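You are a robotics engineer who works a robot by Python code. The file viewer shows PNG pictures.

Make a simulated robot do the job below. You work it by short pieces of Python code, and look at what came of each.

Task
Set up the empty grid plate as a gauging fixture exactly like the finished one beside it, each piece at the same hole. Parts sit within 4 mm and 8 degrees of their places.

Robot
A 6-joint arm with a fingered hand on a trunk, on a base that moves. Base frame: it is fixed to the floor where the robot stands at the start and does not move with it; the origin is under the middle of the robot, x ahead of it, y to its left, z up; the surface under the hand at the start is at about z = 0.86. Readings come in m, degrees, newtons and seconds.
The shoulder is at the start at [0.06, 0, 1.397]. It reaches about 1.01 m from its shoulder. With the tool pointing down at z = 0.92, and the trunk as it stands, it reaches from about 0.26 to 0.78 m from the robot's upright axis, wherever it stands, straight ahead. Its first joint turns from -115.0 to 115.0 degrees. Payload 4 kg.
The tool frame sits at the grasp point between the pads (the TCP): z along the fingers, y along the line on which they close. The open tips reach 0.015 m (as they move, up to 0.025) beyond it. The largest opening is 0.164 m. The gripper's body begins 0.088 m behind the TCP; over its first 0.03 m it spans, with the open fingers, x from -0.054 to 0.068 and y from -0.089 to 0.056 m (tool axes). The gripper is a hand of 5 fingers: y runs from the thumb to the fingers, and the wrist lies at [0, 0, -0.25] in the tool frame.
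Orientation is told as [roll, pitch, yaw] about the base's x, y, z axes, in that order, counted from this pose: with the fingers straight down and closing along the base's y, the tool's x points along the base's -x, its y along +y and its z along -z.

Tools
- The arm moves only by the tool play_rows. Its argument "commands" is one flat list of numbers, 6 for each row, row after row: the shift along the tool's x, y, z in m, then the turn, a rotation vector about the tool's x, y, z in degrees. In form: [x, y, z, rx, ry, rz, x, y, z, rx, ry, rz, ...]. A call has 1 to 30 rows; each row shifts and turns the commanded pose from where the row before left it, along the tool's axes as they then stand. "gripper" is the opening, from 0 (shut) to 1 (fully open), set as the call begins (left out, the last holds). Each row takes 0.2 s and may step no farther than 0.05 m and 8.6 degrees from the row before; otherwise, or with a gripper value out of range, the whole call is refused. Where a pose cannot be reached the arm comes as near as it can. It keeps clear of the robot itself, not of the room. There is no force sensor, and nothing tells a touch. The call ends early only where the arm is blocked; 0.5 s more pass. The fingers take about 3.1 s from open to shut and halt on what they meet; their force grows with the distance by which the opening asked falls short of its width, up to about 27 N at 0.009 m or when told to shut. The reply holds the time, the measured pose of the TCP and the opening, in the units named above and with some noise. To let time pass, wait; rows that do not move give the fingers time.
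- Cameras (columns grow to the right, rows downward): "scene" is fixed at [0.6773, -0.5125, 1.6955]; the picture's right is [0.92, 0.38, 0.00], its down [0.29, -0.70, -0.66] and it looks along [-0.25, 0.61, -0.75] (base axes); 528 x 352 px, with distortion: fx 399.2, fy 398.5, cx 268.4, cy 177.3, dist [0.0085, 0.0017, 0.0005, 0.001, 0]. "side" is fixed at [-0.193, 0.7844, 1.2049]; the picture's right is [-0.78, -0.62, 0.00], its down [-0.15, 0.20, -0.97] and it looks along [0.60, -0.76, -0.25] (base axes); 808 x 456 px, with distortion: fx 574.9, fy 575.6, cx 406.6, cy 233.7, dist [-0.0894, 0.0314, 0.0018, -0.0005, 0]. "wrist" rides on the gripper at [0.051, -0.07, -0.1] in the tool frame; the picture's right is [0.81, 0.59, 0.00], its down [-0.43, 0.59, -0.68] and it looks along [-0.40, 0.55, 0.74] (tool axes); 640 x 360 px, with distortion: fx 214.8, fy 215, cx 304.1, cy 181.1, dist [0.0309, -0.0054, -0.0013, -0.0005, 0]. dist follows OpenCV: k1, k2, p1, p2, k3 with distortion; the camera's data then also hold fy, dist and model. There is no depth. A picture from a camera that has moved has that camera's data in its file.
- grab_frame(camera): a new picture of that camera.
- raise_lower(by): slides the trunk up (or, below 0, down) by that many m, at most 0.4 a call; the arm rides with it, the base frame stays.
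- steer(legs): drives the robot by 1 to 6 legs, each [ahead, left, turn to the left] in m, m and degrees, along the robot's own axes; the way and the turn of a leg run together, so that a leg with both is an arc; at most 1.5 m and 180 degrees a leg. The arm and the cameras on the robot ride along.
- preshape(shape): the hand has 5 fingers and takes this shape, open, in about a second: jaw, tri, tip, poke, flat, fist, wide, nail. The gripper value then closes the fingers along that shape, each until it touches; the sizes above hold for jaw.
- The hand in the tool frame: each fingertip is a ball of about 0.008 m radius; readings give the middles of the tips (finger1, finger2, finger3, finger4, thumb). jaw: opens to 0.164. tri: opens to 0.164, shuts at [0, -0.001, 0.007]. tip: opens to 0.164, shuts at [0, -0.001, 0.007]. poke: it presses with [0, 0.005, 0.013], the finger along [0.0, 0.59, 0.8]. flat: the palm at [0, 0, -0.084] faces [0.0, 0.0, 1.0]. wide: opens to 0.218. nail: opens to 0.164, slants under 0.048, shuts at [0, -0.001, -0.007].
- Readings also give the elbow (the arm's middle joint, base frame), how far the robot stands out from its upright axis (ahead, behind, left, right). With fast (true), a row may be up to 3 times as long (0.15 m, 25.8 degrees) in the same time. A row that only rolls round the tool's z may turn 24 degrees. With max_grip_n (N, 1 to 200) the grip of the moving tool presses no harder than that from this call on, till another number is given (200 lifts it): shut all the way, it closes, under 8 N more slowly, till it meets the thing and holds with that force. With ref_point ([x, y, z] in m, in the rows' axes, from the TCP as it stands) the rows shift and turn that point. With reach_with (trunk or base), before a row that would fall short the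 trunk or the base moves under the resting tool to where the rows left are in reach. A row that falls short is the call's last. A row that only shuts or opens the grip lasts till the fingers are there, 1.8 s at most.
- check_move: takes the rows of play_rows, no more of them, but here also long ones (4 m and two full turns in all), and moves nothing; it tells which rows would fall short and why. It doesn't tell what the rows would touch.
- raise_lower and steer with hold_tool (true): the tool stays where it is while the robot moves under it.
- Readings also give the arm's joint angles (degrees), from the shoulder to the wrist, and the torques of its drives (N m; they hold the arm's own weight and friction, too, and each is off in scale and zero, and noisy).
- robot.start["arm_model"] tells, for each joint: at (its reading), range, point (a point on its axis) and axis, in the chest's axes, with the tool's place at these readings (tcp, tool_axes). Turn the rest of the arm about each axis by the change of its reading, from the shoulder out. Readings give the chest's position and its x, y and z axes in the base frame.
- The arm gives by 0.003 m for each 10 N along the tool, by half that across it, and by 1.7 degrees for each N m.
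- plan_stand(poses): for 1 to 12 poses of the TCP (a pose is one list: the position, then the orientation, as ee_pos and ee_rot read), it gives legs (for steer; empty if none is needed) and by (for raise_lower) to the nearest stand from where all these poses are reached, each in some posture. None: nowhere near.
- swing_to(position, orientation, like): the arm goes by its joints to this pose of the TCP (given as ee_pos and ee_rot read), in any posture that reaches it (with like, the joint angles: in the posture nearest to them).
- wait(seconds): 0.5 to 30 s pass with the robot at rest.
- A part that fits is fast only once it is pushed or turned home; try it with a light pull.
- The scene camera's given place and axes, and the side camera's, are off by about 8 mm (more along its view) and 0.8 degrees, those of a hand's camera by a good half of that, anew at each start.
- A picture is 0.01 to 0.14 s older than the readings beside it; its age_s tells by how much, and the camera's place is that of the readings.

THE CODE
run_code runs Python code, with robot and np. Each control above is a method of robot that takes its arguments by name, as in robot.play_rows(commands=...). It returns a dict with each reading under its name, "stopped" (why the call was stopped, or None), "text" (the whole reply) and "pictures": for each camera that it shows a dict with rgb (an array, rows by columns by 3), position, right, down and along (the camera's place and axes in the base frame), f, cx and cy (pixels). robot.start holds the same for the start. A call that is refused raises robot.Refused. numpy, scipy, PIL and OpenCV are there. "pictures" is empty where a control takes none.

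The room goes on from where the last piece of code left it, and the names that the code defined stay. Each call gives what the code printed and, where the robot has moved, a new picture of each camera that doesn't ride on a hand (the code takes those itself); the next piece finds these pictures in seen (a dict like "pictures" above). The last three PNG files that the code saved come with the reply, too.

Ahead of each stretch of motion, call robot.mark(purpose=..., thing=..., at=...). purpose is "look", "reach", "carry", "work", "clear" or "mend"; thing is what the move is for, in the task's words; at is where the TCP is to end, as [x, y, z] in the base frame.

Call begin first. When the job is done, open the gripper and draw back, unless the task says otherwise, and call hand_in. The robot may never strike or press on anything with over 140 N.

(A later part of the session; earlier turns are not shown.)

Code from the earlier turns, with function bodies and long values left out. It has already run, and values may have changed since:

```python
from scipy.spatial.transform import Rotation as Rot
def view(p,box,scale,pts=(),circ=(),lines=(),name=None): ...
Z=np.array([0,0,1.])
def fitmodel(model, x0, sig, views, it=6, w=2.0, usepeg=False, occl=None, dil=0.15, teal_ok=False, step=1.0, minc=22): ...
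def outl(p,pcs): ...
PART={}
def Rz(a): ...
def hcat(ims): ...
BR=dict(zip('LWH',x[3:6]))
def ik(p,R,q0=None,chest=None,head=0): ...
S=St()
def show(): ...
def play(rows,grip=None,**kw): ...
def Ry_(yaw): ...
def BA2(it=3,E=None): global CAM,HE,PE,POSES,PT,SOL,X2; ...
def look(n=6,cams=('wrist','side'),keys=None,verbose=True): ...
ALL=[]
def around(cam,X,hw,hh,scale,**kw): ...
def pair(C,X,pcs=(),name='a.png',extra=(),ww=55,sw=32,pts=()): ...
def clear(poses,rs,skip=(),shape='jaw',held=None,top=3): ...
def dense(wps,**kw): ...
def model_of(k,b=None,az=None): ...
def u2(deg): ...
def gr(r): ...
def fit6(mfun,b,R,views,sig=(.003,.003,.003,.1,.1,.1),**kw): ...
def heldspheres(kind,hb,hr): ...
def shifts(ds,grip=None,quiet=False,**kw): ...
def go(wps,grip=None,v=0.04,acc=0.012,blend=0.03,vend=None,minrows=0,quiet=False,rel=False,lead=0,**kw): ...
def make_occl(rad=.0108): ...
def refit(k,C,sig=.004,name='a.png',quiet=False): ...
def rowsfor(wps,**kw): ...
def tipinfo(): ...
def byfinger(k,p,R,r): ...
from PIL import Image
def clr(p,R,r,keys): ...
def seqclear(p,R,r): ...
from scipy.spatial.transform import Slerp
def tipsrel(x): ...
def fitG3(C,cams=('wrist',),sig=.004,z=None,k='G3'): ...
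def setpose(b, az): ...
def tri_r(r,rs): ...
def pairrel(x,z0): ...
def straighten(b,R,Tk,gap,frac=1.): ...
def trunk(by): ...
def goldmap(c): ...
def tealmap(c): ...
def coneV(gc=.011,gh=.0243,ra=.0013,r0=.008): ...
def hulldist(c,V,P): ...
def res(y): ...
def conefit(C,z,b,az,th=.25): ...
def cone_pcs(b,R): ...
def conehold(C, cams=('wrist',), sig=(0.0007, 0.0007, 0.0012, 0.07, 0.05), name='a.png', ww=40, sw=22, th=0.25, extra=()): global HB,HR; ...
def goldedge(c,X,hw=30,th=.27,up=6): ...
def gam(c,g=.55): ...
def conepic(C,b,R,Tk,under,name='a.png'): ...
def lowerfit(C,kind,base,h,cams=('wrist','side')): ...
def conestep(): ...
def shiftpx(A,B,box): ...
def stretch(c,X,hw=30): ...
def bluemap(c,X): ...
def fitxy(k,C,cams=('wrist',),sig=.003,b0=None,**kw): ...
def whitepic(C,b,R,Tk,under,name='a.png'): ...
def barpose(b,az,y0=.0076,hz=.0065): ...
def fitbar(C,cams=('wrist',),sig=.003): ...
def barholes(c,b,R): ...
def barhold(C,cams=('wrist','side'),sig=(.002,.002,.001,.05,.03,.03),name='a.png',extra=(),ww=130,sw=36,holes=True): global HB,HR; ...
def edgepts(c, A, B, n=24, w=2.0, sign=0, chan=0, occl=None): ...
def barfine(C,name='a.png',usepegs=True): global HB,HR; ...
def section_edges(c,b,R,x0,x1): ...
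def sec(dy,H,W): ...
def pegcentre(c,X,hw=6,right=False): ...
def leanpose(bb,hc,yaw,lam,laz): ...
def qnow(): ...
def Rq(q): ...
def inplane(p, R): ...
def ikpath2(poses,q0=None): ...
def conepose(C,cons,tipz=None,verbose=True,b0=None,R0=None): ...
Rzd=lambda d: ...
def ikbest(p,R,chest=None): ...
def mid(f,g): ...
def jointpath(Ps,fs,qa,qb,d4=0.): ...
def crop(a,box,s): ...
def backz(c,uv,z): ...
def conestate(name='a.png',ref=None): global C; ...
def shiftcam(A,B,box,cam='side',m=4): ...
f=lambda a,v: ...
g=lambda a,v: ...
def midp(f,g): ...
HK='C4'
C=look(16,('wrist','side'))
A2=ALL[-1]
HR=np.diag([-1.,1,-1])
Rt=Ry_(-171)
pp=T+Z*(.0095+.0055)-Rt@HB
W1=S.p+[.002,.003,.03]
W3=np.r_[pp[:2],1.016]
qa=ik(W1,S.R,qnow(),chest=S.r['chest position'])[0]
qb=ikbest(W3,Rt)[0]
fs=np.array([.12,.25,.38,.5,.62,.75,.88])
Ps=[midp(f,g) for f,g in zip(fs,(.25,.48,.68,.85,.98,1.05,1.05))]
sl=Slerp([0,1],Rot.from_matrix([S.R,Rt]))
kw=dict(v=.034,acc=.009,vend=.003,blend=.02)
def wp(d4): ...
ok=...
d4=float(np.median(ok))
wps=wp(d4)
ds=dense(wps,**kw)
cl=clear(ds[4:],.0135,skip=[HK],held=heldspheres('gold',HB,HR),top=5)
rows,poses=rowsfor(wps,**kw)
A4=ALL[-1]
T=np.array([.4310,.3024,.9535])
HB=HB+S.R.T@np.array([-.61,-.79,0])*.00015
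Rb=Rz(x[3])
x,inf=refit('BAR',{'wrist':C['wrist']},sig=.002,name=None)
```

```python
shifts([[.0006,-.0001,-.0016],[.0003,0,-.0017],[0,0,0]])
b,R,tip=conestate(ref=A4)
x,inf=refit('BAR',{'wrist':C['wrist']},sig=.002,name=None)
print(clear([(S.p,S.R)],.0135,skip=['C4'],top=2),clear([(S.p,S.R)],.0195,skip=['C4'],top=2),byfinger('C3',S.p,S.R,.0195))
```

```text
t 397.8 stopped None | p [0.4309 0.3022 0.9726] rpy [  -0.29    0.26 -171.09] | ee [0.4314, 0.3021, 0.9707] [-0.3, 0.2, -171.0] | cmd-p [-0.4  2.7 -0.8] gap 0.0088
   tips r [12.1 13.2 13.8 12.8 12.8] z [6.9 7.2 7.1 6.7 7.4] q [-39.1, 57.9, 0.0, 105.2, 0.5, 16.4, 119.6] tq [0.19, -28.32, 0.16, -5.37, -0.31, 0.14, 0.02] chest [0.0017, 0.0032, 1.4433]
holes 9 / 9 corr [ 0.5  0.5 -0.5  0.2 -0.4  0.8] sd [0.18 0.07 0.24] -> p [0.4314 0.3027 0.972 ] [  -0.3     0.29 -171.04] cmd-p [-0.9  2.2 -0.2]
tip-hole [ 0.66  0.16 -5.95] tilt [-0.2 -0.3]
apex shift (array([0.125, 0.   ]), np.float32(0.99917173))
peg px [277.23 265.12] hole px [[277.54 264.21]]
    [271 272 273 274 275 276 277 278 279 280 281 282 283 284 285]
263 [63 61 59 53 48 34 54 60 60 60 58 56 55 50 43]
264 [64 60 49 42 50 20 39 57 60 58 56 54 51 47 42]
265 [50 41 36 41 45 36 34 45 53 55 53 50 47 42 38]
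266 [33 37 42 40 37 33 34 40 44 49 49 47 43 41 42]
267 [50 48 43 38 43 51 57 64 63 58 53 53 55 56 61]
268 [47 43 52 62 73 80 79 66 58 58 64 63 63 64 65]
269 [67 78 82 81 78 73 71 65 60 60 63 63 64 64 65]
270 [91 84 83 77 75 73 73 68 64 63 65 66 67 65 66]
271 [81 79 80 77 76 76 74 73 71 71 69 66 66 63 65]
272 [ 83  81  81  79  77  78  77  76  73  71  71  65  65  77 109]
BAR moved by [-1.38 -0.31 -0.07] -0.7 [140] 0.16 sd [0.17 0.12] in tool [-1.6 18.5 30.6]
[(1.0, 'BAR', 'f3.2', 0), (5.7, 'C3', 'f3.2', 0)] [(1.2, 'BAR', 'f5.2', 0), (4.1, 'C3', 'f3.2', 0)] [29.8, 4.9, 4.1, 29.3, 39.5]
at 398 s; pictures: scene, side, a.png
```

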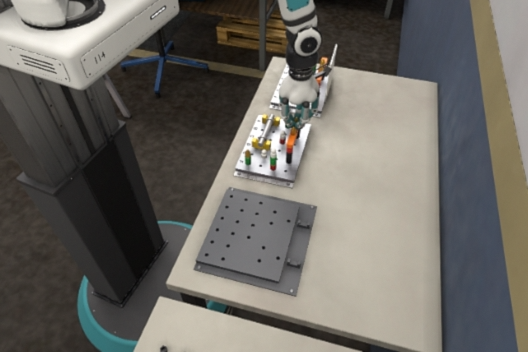

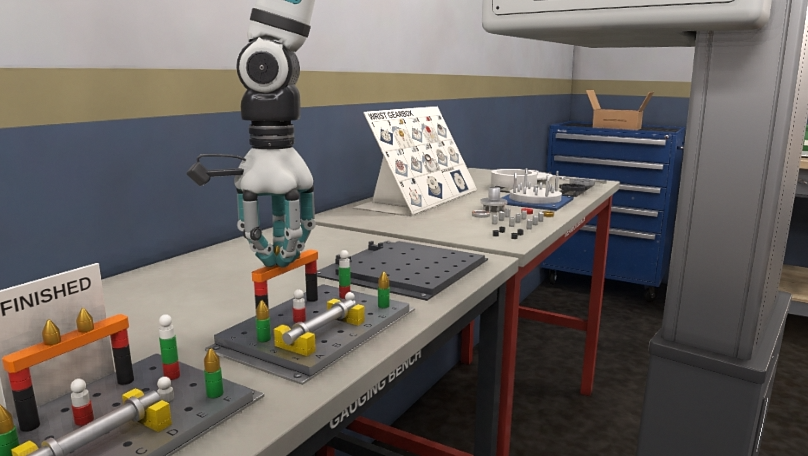

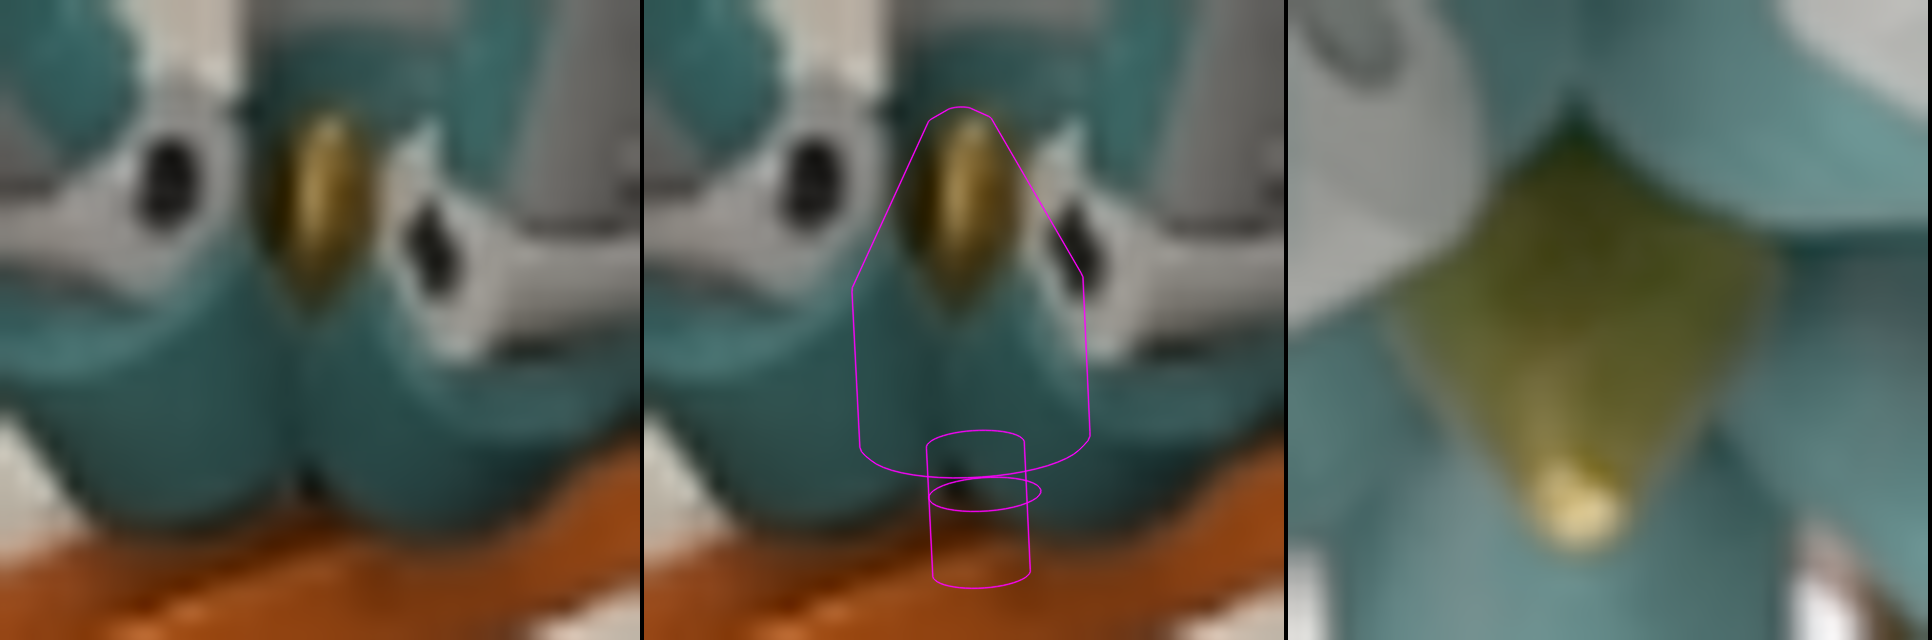

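```python
robot.mark(purpose='clear',thing='brass cone on the bar over C4',at=[float(a) for a in S.p+[0,0,.05]])
play([0.]*12,grip=gr(.0197)); show()
C=look(12,('wrist','side','scene')); tipinfo()
b,R,inf=fit6(lambda b,R:cone_pcs(b,R)[:1],T,np.eye(3),[C['wrist'],C['side']],sig=(.0005,.0005,.002,.02,.02,.001),w=1.8,it=6,step=.7,teal_ok=True,occl=make_occl(),minc=12)
print('seat error',((b-T)*1000).round(2),'tilt',np.degrees(R[:2,2]).round(1),inf['n'])
pair({c:gam(C[c],.7) for c in ('wrist','side')},T+Z*.012,cone_pcs(T,np.eye(3))[:1]+cone_pcs(PART['C3']['b'],np.eye(3))[:1],'a.png',ww=48,sw=28)
```

```text
t 399.3 stopped None | p [0.4309 0.3021 0.9727] rpy [  -0.24    0.26 -171.09] | ee [0.4314, 0.3019, 0.9708] [-0.2, 0.2, -171.0] | cmd-p [-0.4  2.8 -0.9] gap 0.0236
   tips r [20.  19.4 19.3 19.1 19.7] z [6.  6.4 6.  6.6 7.1] q [-39.1, 57.9, 0.0, 105.2, 0.5, 16.4, 119.6] tq [0.19, -27.65, -0.08, -5.04, -0.35, 0.12, 0.04] chest [0.0017, 0.0032, 1.4433]
holes 8 / 8 corr [ 0.5  0.5 -0.6  1.  -0.7  1.4] sd [0.2  0.08 0.27] -> p [0.4314 0.3026 0.9722] [  -0.28    0.31 -171.01] cmd-p [-0.9  2.4 -0.4]
r [20.  19.4 19.3 19.1 19.7] daz [ 0. -0. -2.  2.  1.] sep34 23.4 mid [-14.4   4.8   6.3]
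seat error [-0.22 -0.75 -0.62] tilt [2.3 0.9] [61, 22]
at 399 s; pictures: scene, side, a.png
```

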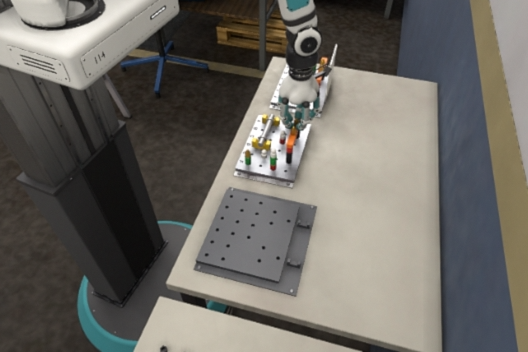

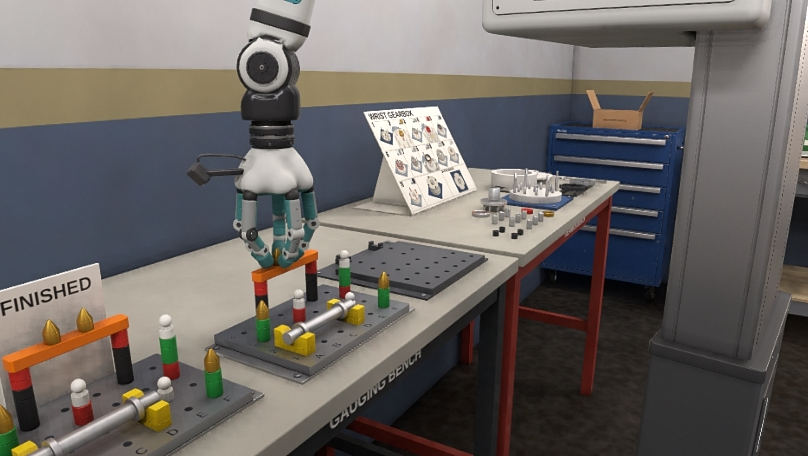

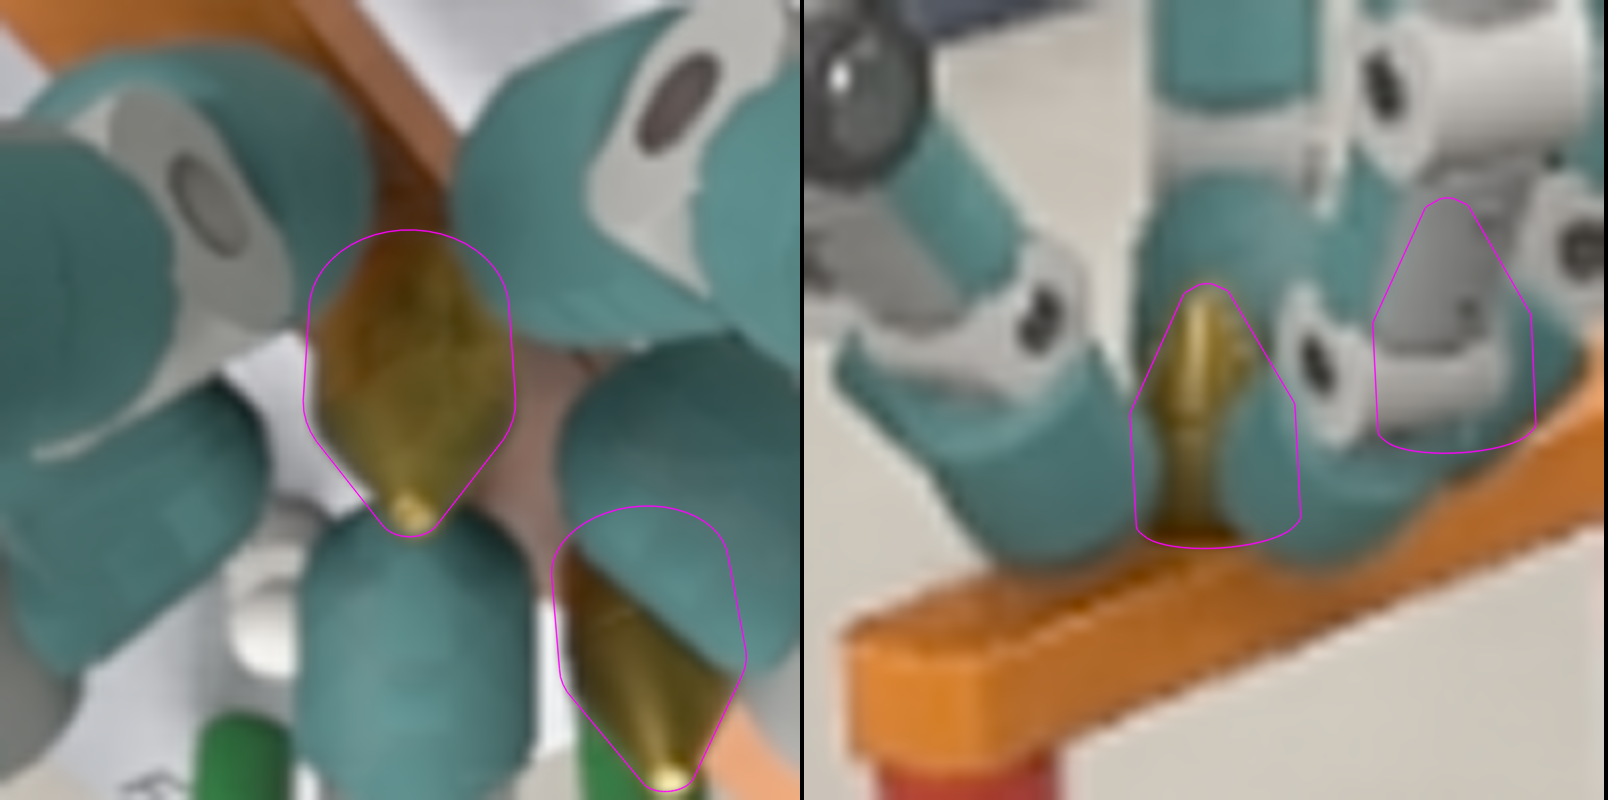

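```python
PART['C4'].update(b=T.copy(),done=True)
print(clear([(S.p+Z*h,S.R) for h in np.arange(.002,.05,.003)],.0197,top=3))
pend=S.p+Z*.16
rows,_=rowsfor([(pend,S.R)]); print(robot.check_move(commands=rows)['text'][:60])
robot.mark(purpose='clear',thing='finished gauging fixture',at=[float(a) for a in pend])
go([(S.p+Z*.05,S.R)],rel=True,v=.022,acc=.007,vend=.02)
go([(pend,S.R)],rel=True,grip=1.0,v=.02,acc=.012,vend=.004,minrows=12)
C=look(16,('wrist','side','scene')); AF=ALL[-1]
view(C['wrist'],(0,0,640,360),2.8,name='a.png')
view(C['side'],(0,215,440,456),4,name='b.png')
view(C['scene'],(215,35,360,200),7,name='c.png');
```

```text
[(3.1, 'C4', 'f3.2', 0), (3.3, 'BAR', 'f5.2', 0), (4.5, 'C3', 'f3.2', 0)]
every row is in reach
fingertips at the last pose, as now be
t 400.5 stopped None | p [0.4313 0.3027 1.0216] rpy [  -0.23    0.28 -171.05] | ee [0.4316, 0.3031, 1.021] [-0.3, 0.3, -171.0] | cmd-p [-0.4  2.5  0.2] gap 0.0232
   tips r [19.8 19.4 19.3 19.1 19.7] z [7.3 6.4 6.  6.6 7.1] q [-39.1, 50.6, 0.0, 109.0, 0.4, 20.0, 119.7] tq [-0.56, -26.26, -0.08, -6.25, -0.35, 0.21, 0.11] chest [0.0014, 0.0029, 1.4433]
t 403.4 stopped None | p [0.4312 0.3012 1.1314] rpy [  -0.3     0.31 -171.06] | ee [0.4319, 0.3012, 1.1312] [-0.3, 0.2, -171.0] | cmd-p [0.7 4.2 0.9] gap 0.164
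   tips r [90.2 90.3 90.3 90.5 89.9] z [7.1 6.4 6.8 6.8 7.5] q [-38.9, 35.1, 0.0, 114.2, 0.3, 30.3, 119.7] tq [-0.63, -23.91, 0.03, -8.26, -0.35, 0.23, 0.09] chest [0.0014, 0.0029, 1.4433]
holes 29 / 32 corr [ 0.9  0.3  0.4 -0.4 -0.8  0.1] sd [0.36 0.19 0.34] -> p [0.4321 0.3015 1.1319] [  -0.27    0.35 -171.05] cmd-p [-0.2  3.9  0.5]
at 403 s; pictures: scene, side, a.png, b.png, c.png
```

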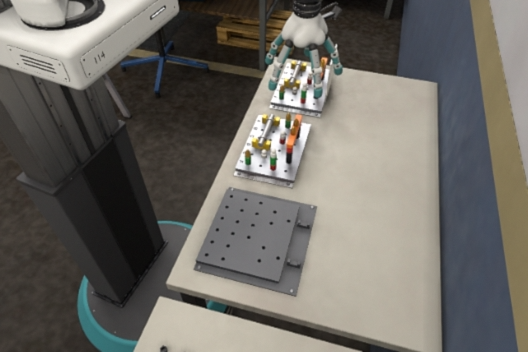

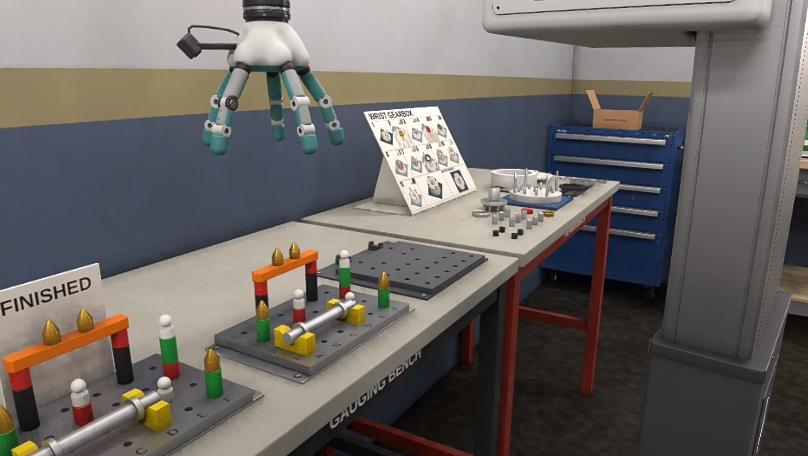

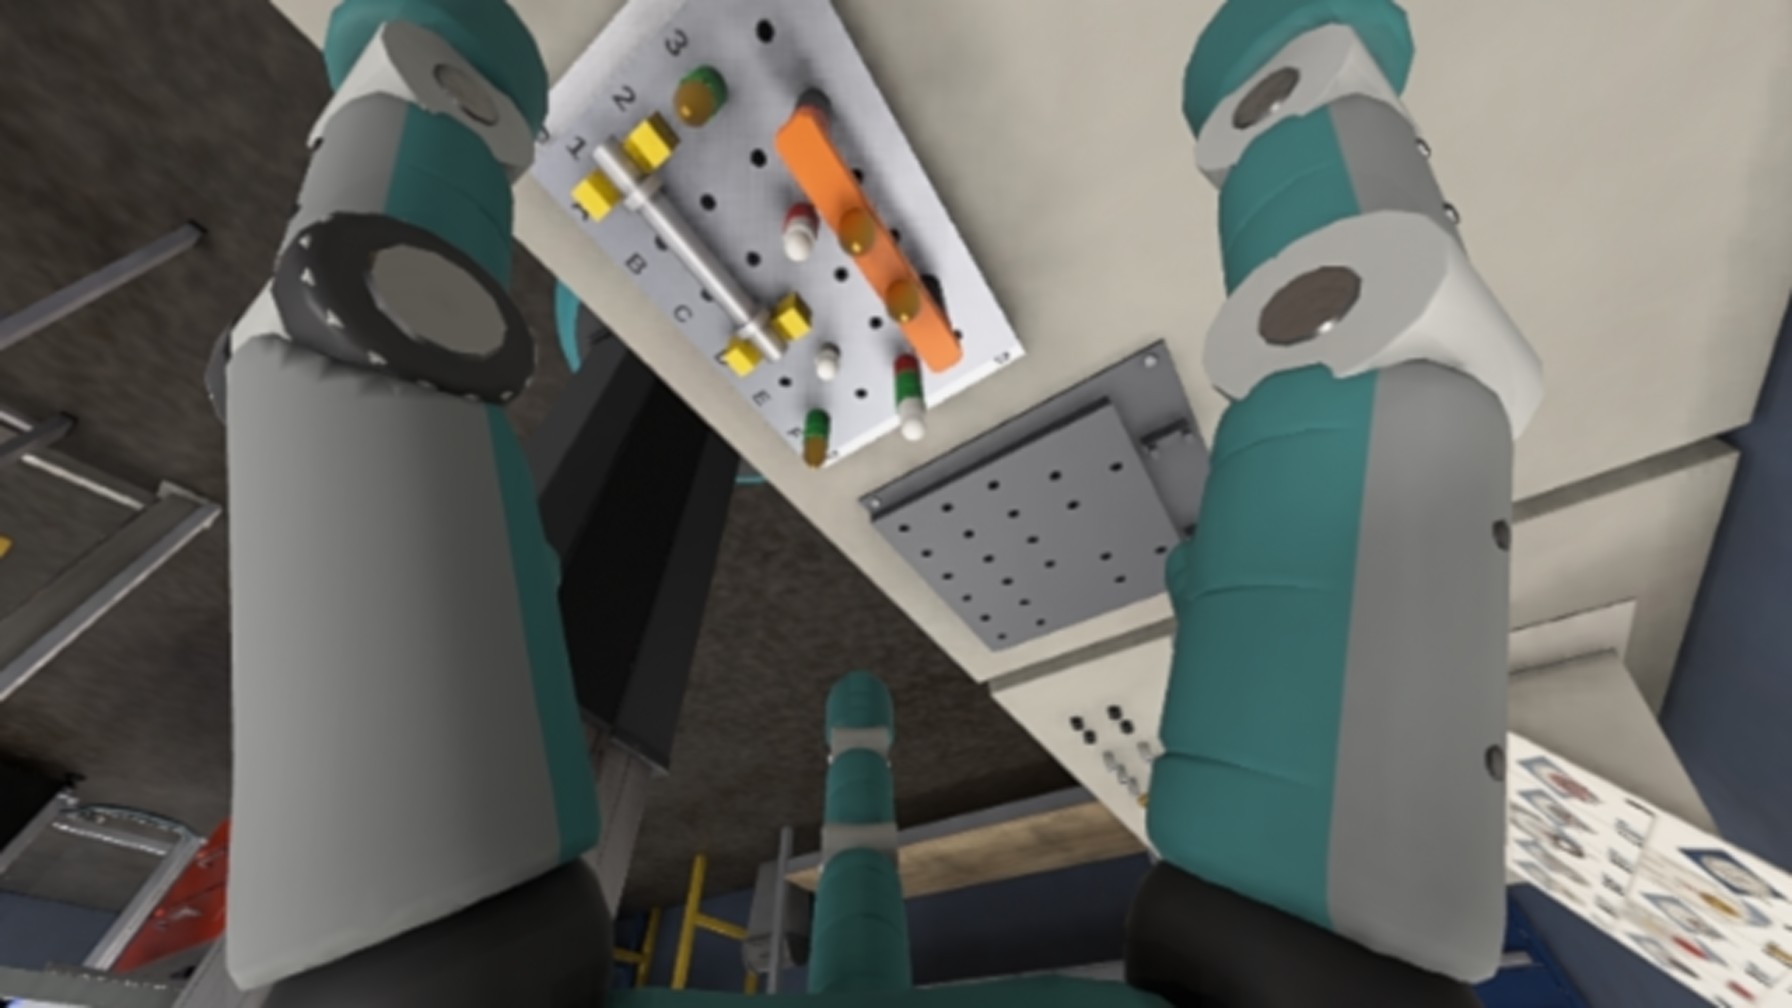

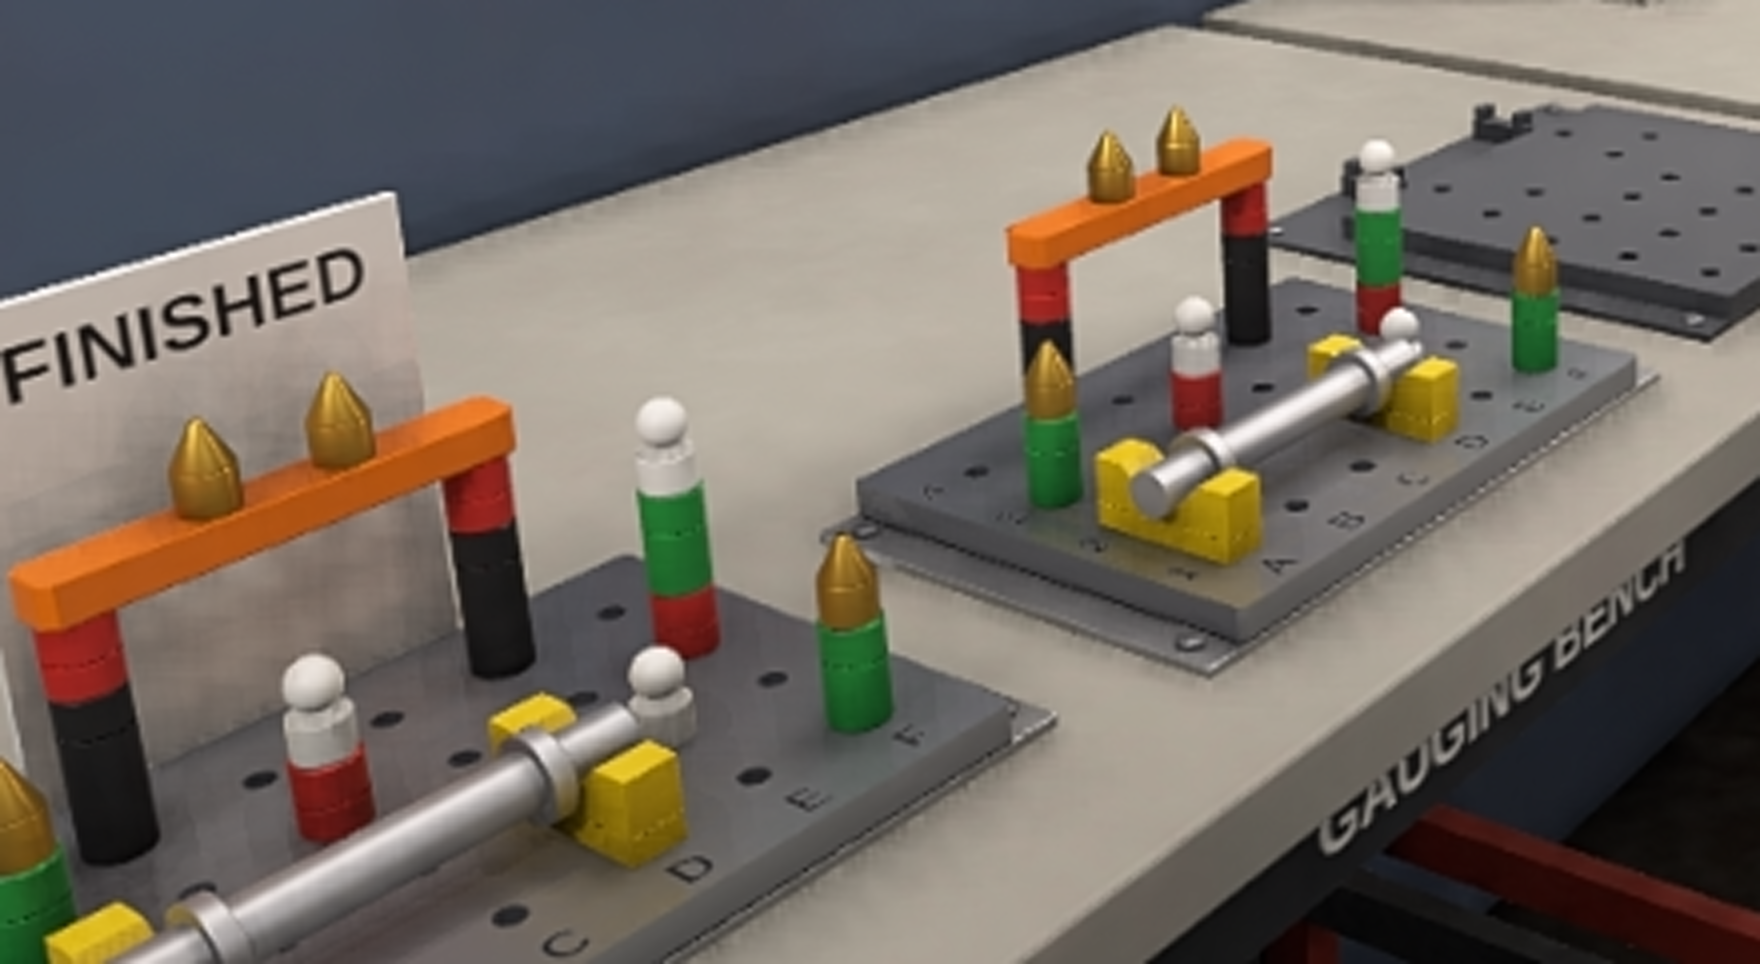

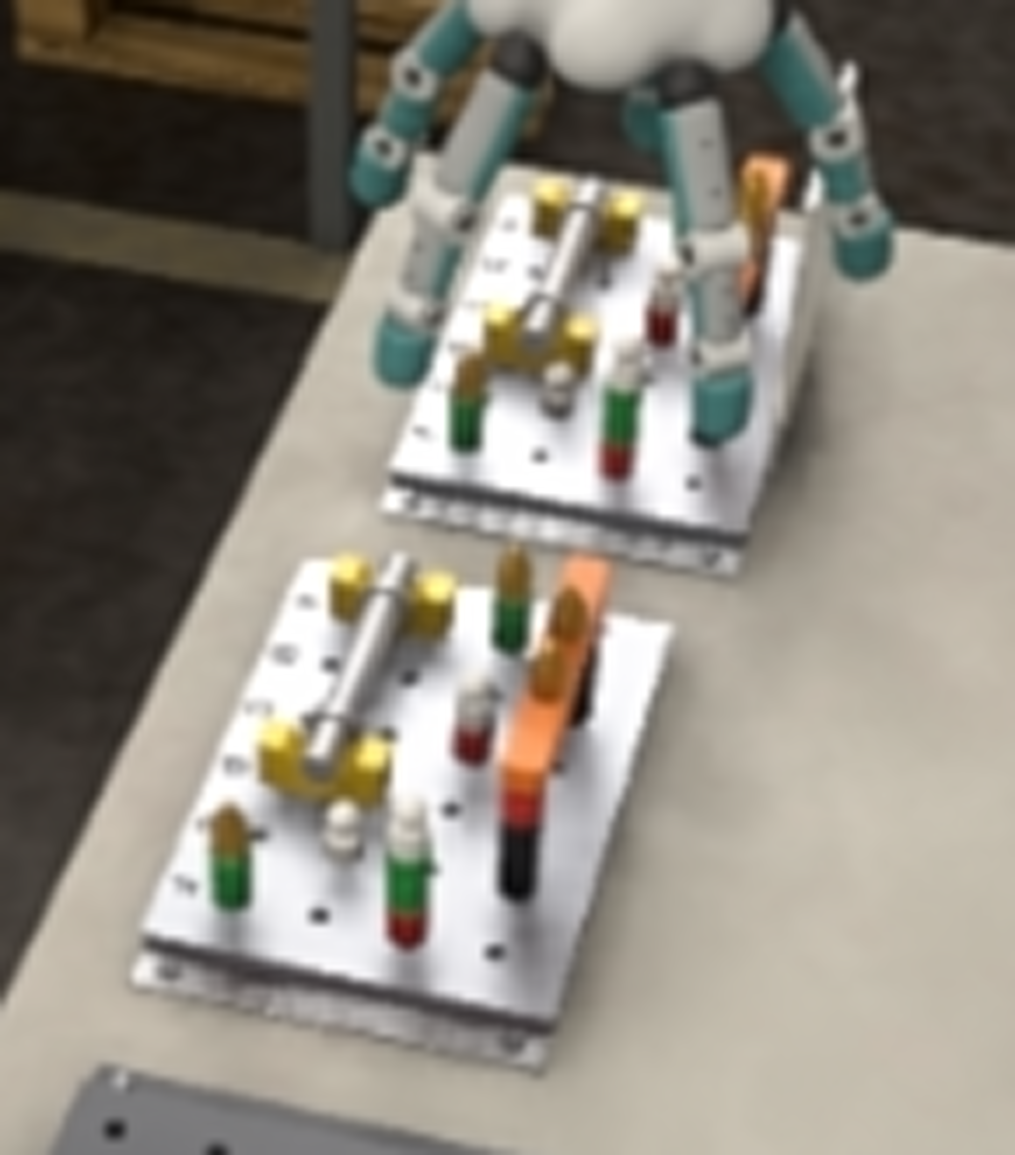

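```python
print([k for k in PT if k[0] not in 'T'][:60])
mk=[k for k in PT if k.startswith('M') and 'P'+k[1:] in PT]
offs=np.array([PT[k]-PT['P'+k[1:]] for k in mk]); off=offs.mean(0); print('model plate offset',off.round(4),offs.std(0).round(4))
NOM={k:dict(v) for k,v in PART.items()}
for k,s in (('C4',1),('C3',-1)): NOM[k]['b']=PART['BAR']['b']+Rz(PART['BAR']['az'])@[s*.018,0,BR['H']]
allp=[]
for k,v in NOM.items():
    pcs=[(c_,V) for c_,V in model_of(k,v['b'],v.get('az',0)) if c_!='steel' or v['kind']=='shaft']; allp+=pcs
    out=[]
    for sh,cams in ((np.zeros(3),('wrist','side','scene')),(off,('side','scene'))):
        ctr=np.concatenate([V for _,V in pcs]).mean(0)
        def m(x): return [(c_,(V-ctr)@Rot.from_rotvec(x[3:]).as_matrix().T+ctr+sh+x[:3]) for c_,V in pcs]
        try:
            x,inf=fitmodel(m,np.zeros(6),[.003,.003,.003,.06,.06,.06],[C[c] for c in cams],w=2,step=.7,it=6,teal_ok=False,occl=make_occl(),minc=12)
            out.append(f"d {(x[:3]*1000).round(1)} rot {np.degrees(x[3:]).round(1)} n {inf['n']}")
        except Exception as e: out.append('no fit '+str(e)[:30])
    print(f"{k:6s}{v['kind']:6s}",' | model: '.join(out))
view(C['side'],(0,215,440,456),4,lines=outl(C['side'],allp)+outl(C['side'],[(c_,V+off) for c_,V in allp]),name='a.png')
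view(C['wrist'],(180,0,380,180),7,lines=outl(C['wrist'],allp),name='b.png');
```

```text
['PA1', 'MA1', 'PA2', 'MA2', 'PA3', 'MA3', 'PA4', 'MA4', 'PB1', 'MB1', 'PB2', 'MB2', 'PB3', 'MB3', 'PB4', 'MB4', 'PC1', 'MC1', 'PC2', 'MC2', 'PC3', 'MC3', 'PC4', 'MC4', 'PD1', 'MD1', 'PD2', 'MD2', 'PD3', 'MD3', 'PD4', 'MD4', 'PE1', 'ME1', 'PE2', 'ME2', 'PE3', 'ME3', 'PE4', 'ME4', 'PF1', 'MF1', 'PF2', 'MF2', 'PF3', 'MF3', 'PF4', 'MF4']
model plate offset [-0.0235  0.3095  0.    ] [0.0002 0.0002 0.    ]
R1    red    d [ 0.4 -0.2 -4.2] rot [6.1 5.5 0.8] n [28, 46, 21] | model: d [-0.1  0.1 -0.5] rot [ 1.   0.1 -0.2] n [53, 18]
R3    red    d [ 0.2  0.1 -1.4] rot [1.  1.6 0.6] n [26, 53, 19] | model: d [-1.   0.2 -1.2] rot [-1.9 -5.   3.5] n [82, 13]
R4    red    d [-0.9  0.3  0.2] rot [3.5 4.5 0.5] n [20, 55, 0] | model: d [ 0.6 -0.3  0.2] rot [-0.  -1.5 -0.2] n [77, 0]
G1    green  d [-0.4 -0.  -0.8] rot [-3.5 -5.6  0.1] n [25, 84, 16] | model: d [ 0.1  0.3 -0. ] rot [-0.8  0.2 -0. ] n [24, 0]
G2    green  d [-0.3  0.4 -1. ] rot [ 0.1  0.2 -0.1] n [37, 72, 25] | model: d [-0.7  0.4 -0.4] rot [-0.7 -1.8  0.5] n [97, 26]
K1    black  d [-0.  -0.2 -0.1] rot [ 0.1 -0.6 -0.4] n [28, 18, 0] | model: d [-1.   0.1  0.1] rot [0.3 0.8 0. ] n [134, 1]
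K2    black  d [-0.1  0.7 -0.3] rot [ 0.5 -0.3  0.8] n [20, 91, 33] | model: d [ 0.2 -0.2 -0.6] rot [-0.7 -1.4 -0.3] n [91, 0]
C1    gold   d [ 0.4 -0.9  0. ] rot [ 0.9 -0.  -0.5] n [74, 69, 30] | model: d [-0.3  0.3 -0.3] rot [-0.5 -0.9 -0.5] n [53, 0]
C3    gold   d [ 1.  -1.5  0.5] rot [-0.1 -2.3 -0.3] n [19, 43, 8] | model: d [-0.5 -0.1  1. ] rot [ 0.6 -0.2  1.8] n [78, 0]
C4    gold   d [ 0.9 -1.   0.5] rot [-1.  -2.2  1. ] n [26, 51, 18] | model: d [ 0.3 -0.2  0.6] rot [ 1.6  5.  -1.6] n [80, 5]
W1    white  d [-0.1 -0.5 -0.3] rot [ 0.2 -1.2  2.2] n [32, 74, 16] | model: d [ 1.1 -0.6 -1.1] rot [-0.9 -2.2 -0.5] n [97, 15]
W2    white  d [-0.9  1.1  0.1] rot [ 3.8  6.1 -0.4] n [26, 36, 9] | model: d [-0.5  0.2 -0.3] rot [-0.9 -1.8  0.5] n [64, 20]
W3    white  d [-0.7 -0.2 -0.4] rot [ 1.6 -0.5 -0.3] n [42, 66, 16] | model: d [ 4.2 -2.3 -2.1] rot [1.7 3.2 4.4] n [66, 19]
R2    red    d [ 0.6 -0.1 -0.3] rot [2.9 2.8 1.5] n [12, 46, 21] | model: d [ 0.2 -0.4 -0.2] rot [2.2 4.5 0.1] n [56, 0]
G3    green  d [-0.4  0.1  0.2] rot [ 0.2 -0.8  0.7] n [38, 67, 27] | model: d [-0.5  0.1  0.3] rot [-1.3 -2.7 -1. ] n [89, 27]
C2    gold   d [-0.6 -0.3 -0.9] rot [ 3.  -0.1 -0. ] n [49, 63, 33] | model: d [ 1.1 -0.9 -0.6] rot [-1.  -2.2  1.4] n [88, 25]
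V1    v      d [ 0.5 -0.2  0.1] rot [-0.  -0.1 -0.4] n [116, 158, 40] | model: d [-0.9 -0.1  1.2] rot [0.4 1.2 0.8] n [57, 32]
V2    v      d [-0.   0.   0.1] rot [ 0.7  0.4 -0.7] n [99, 104, 61] | model: d [ 4.6 -2.3 -2.9] rot [-0.1 -0.4  0.1] n [152, 32]
BAR   bar    d [-0.8  0.1  0.9] rot [ 0.3 -1.9  0.4] n [328, 182, 87] | model: d [-0.6  0.4  0.8] rot [ 0.6 -1.2  0.5] n [316, 17]
SHAFT shaft  d [ 3.2 -0.1 -2.6] rot [ 0.6 -2.3  0.2] n [257, 176, 38] | model: d [-3.1  1.7  2.1] rot [ 0.2 -0.7  1.9] n [248, 39]
at 403 s; pictures: a.png, b.png
```

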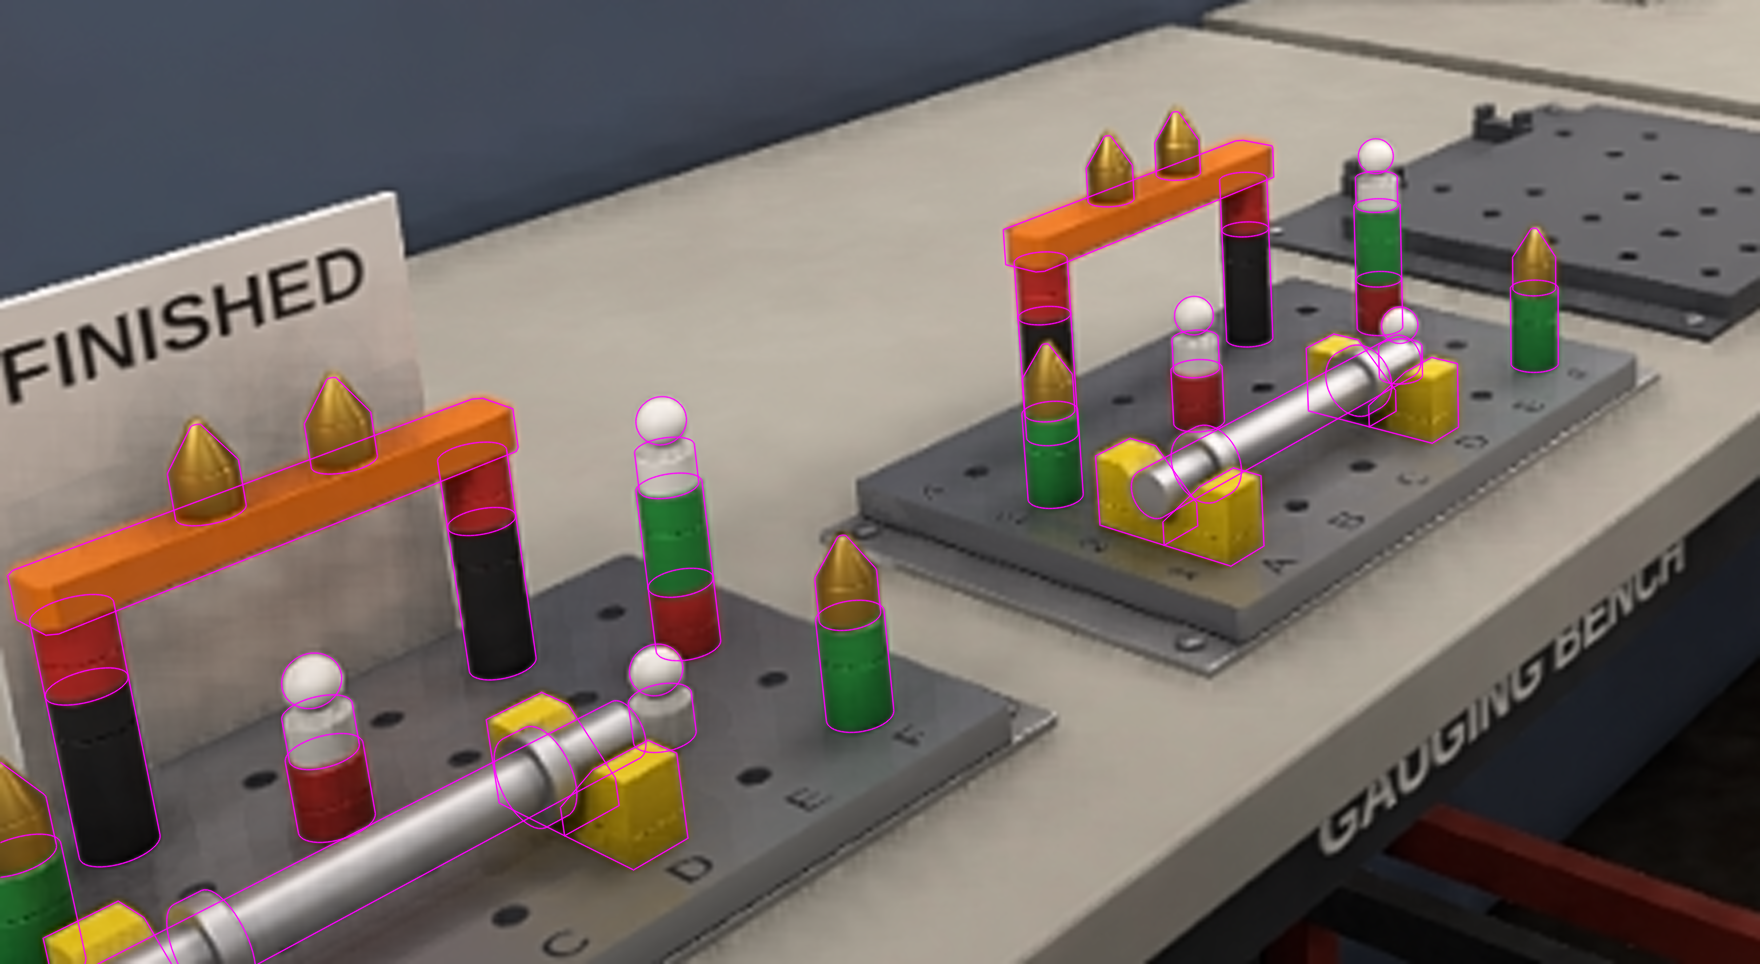

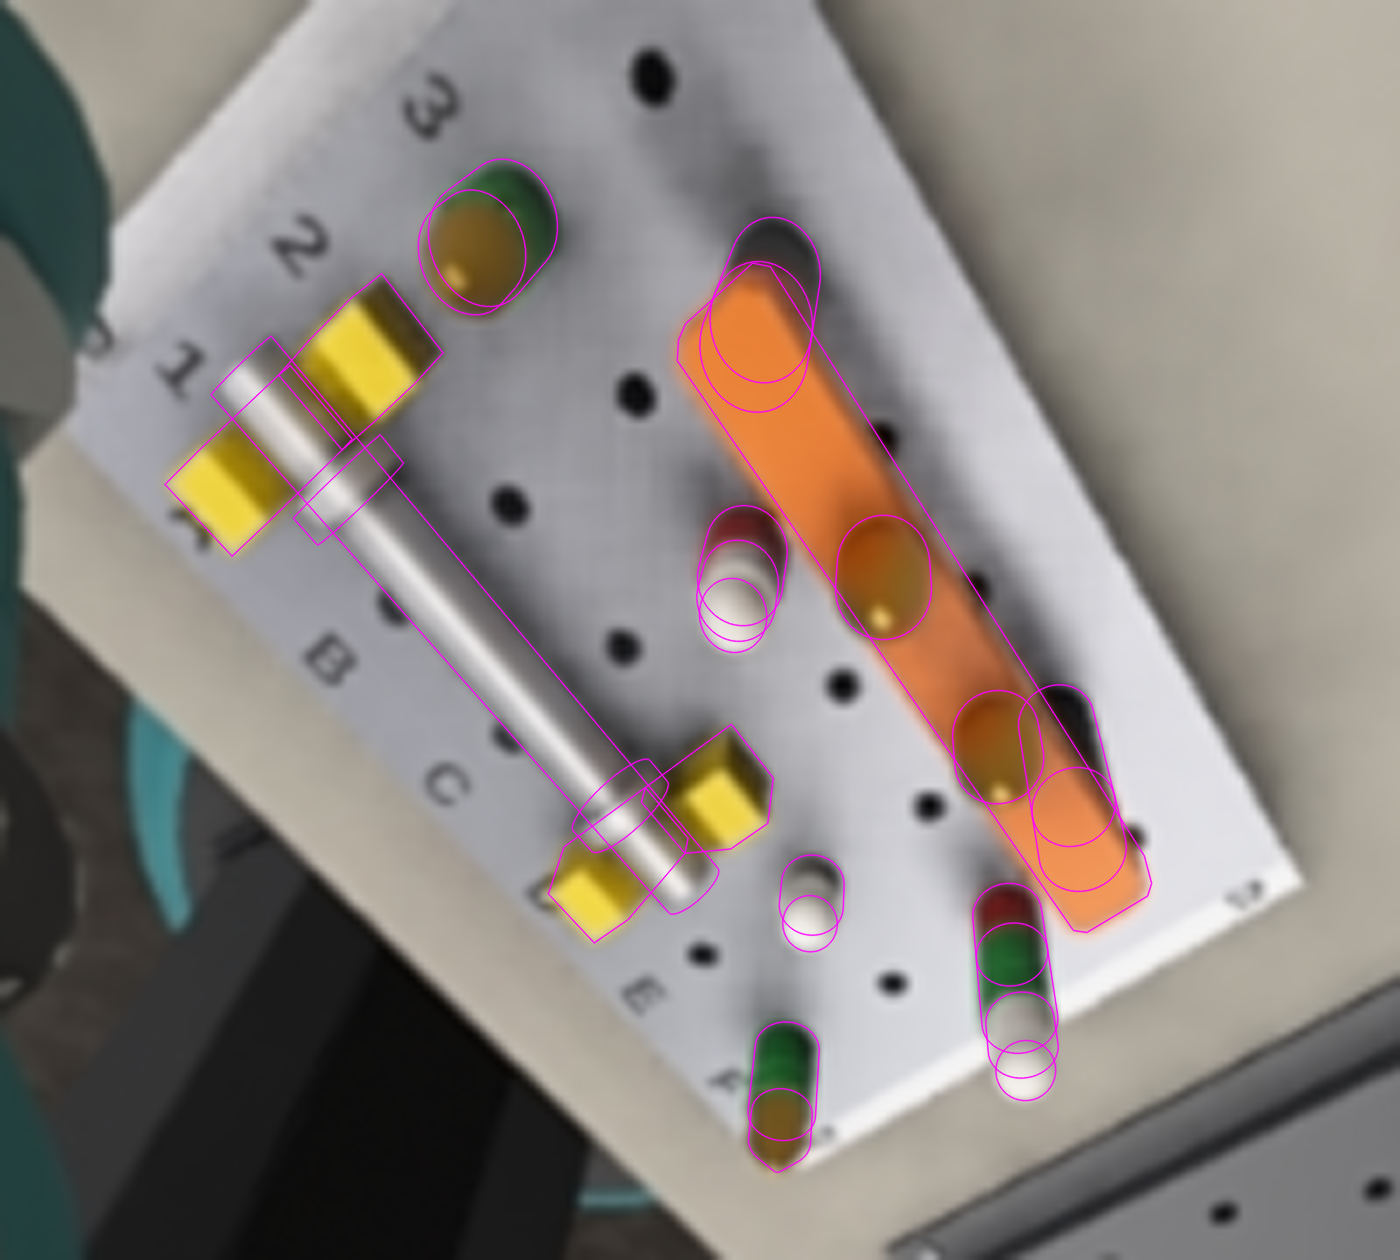

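```python
sh=model_of('SHAFT'); ims=[]
e=u2(np.degrees(PART['SHAFT']['az'])); bS=PART['SHAFT']['b']
for X,c,h in ((bS+e*.052,'side',24),(bS-e*.052,'side',24),(bS+e*.052,'wrist',24),(bS-e*.052,'wrist',24)):
    ims.append(around(C[c],X,h,h,10,lines=outl(C[c],sh)))
r1=[p for k in ('R1','G3','W3') for p in model_of(k) if p[0]!='steel']; X=PART['R1']['b']+Z*.03; ims2=[]
for X_,c,h,s_ in ((X,'side',30,0),(X+off,'side',48,1),(X,'wrist',24,0),(X,'scene',16,0)):
    ims2.append(around(C[c],X_,h,h,240/h,lines=outl(C[c],[(a,V+off*s_) for a,V in r1])))
a,b_=hcat(ims),hcat(ims2); w=min(a.shape[1],b_.shape[1]); Image.fromarray(np.vstack([a[:,:w],b_[:,:w]])).save('a.png')
st=robot.start['pictures']
Image.fromarray(np.vstack([np.asarray(st['side']['rgb']),np.clip(C['side']['rgb'],0,255).astype(np.uint8)])).resize((1212,1368),Image.BICUBIC).save('b.png')
Image.fromarray(np.hstack([np.asarray(st['scene']['rgb']),np.clip(C['scene']['rgb'],0,255).astype(np.uint8)])).resize((1900,634),Image.BICUBIC).save('c.png')
```

```text
at 403 s; pictures: a.png, b.png, c.png
```

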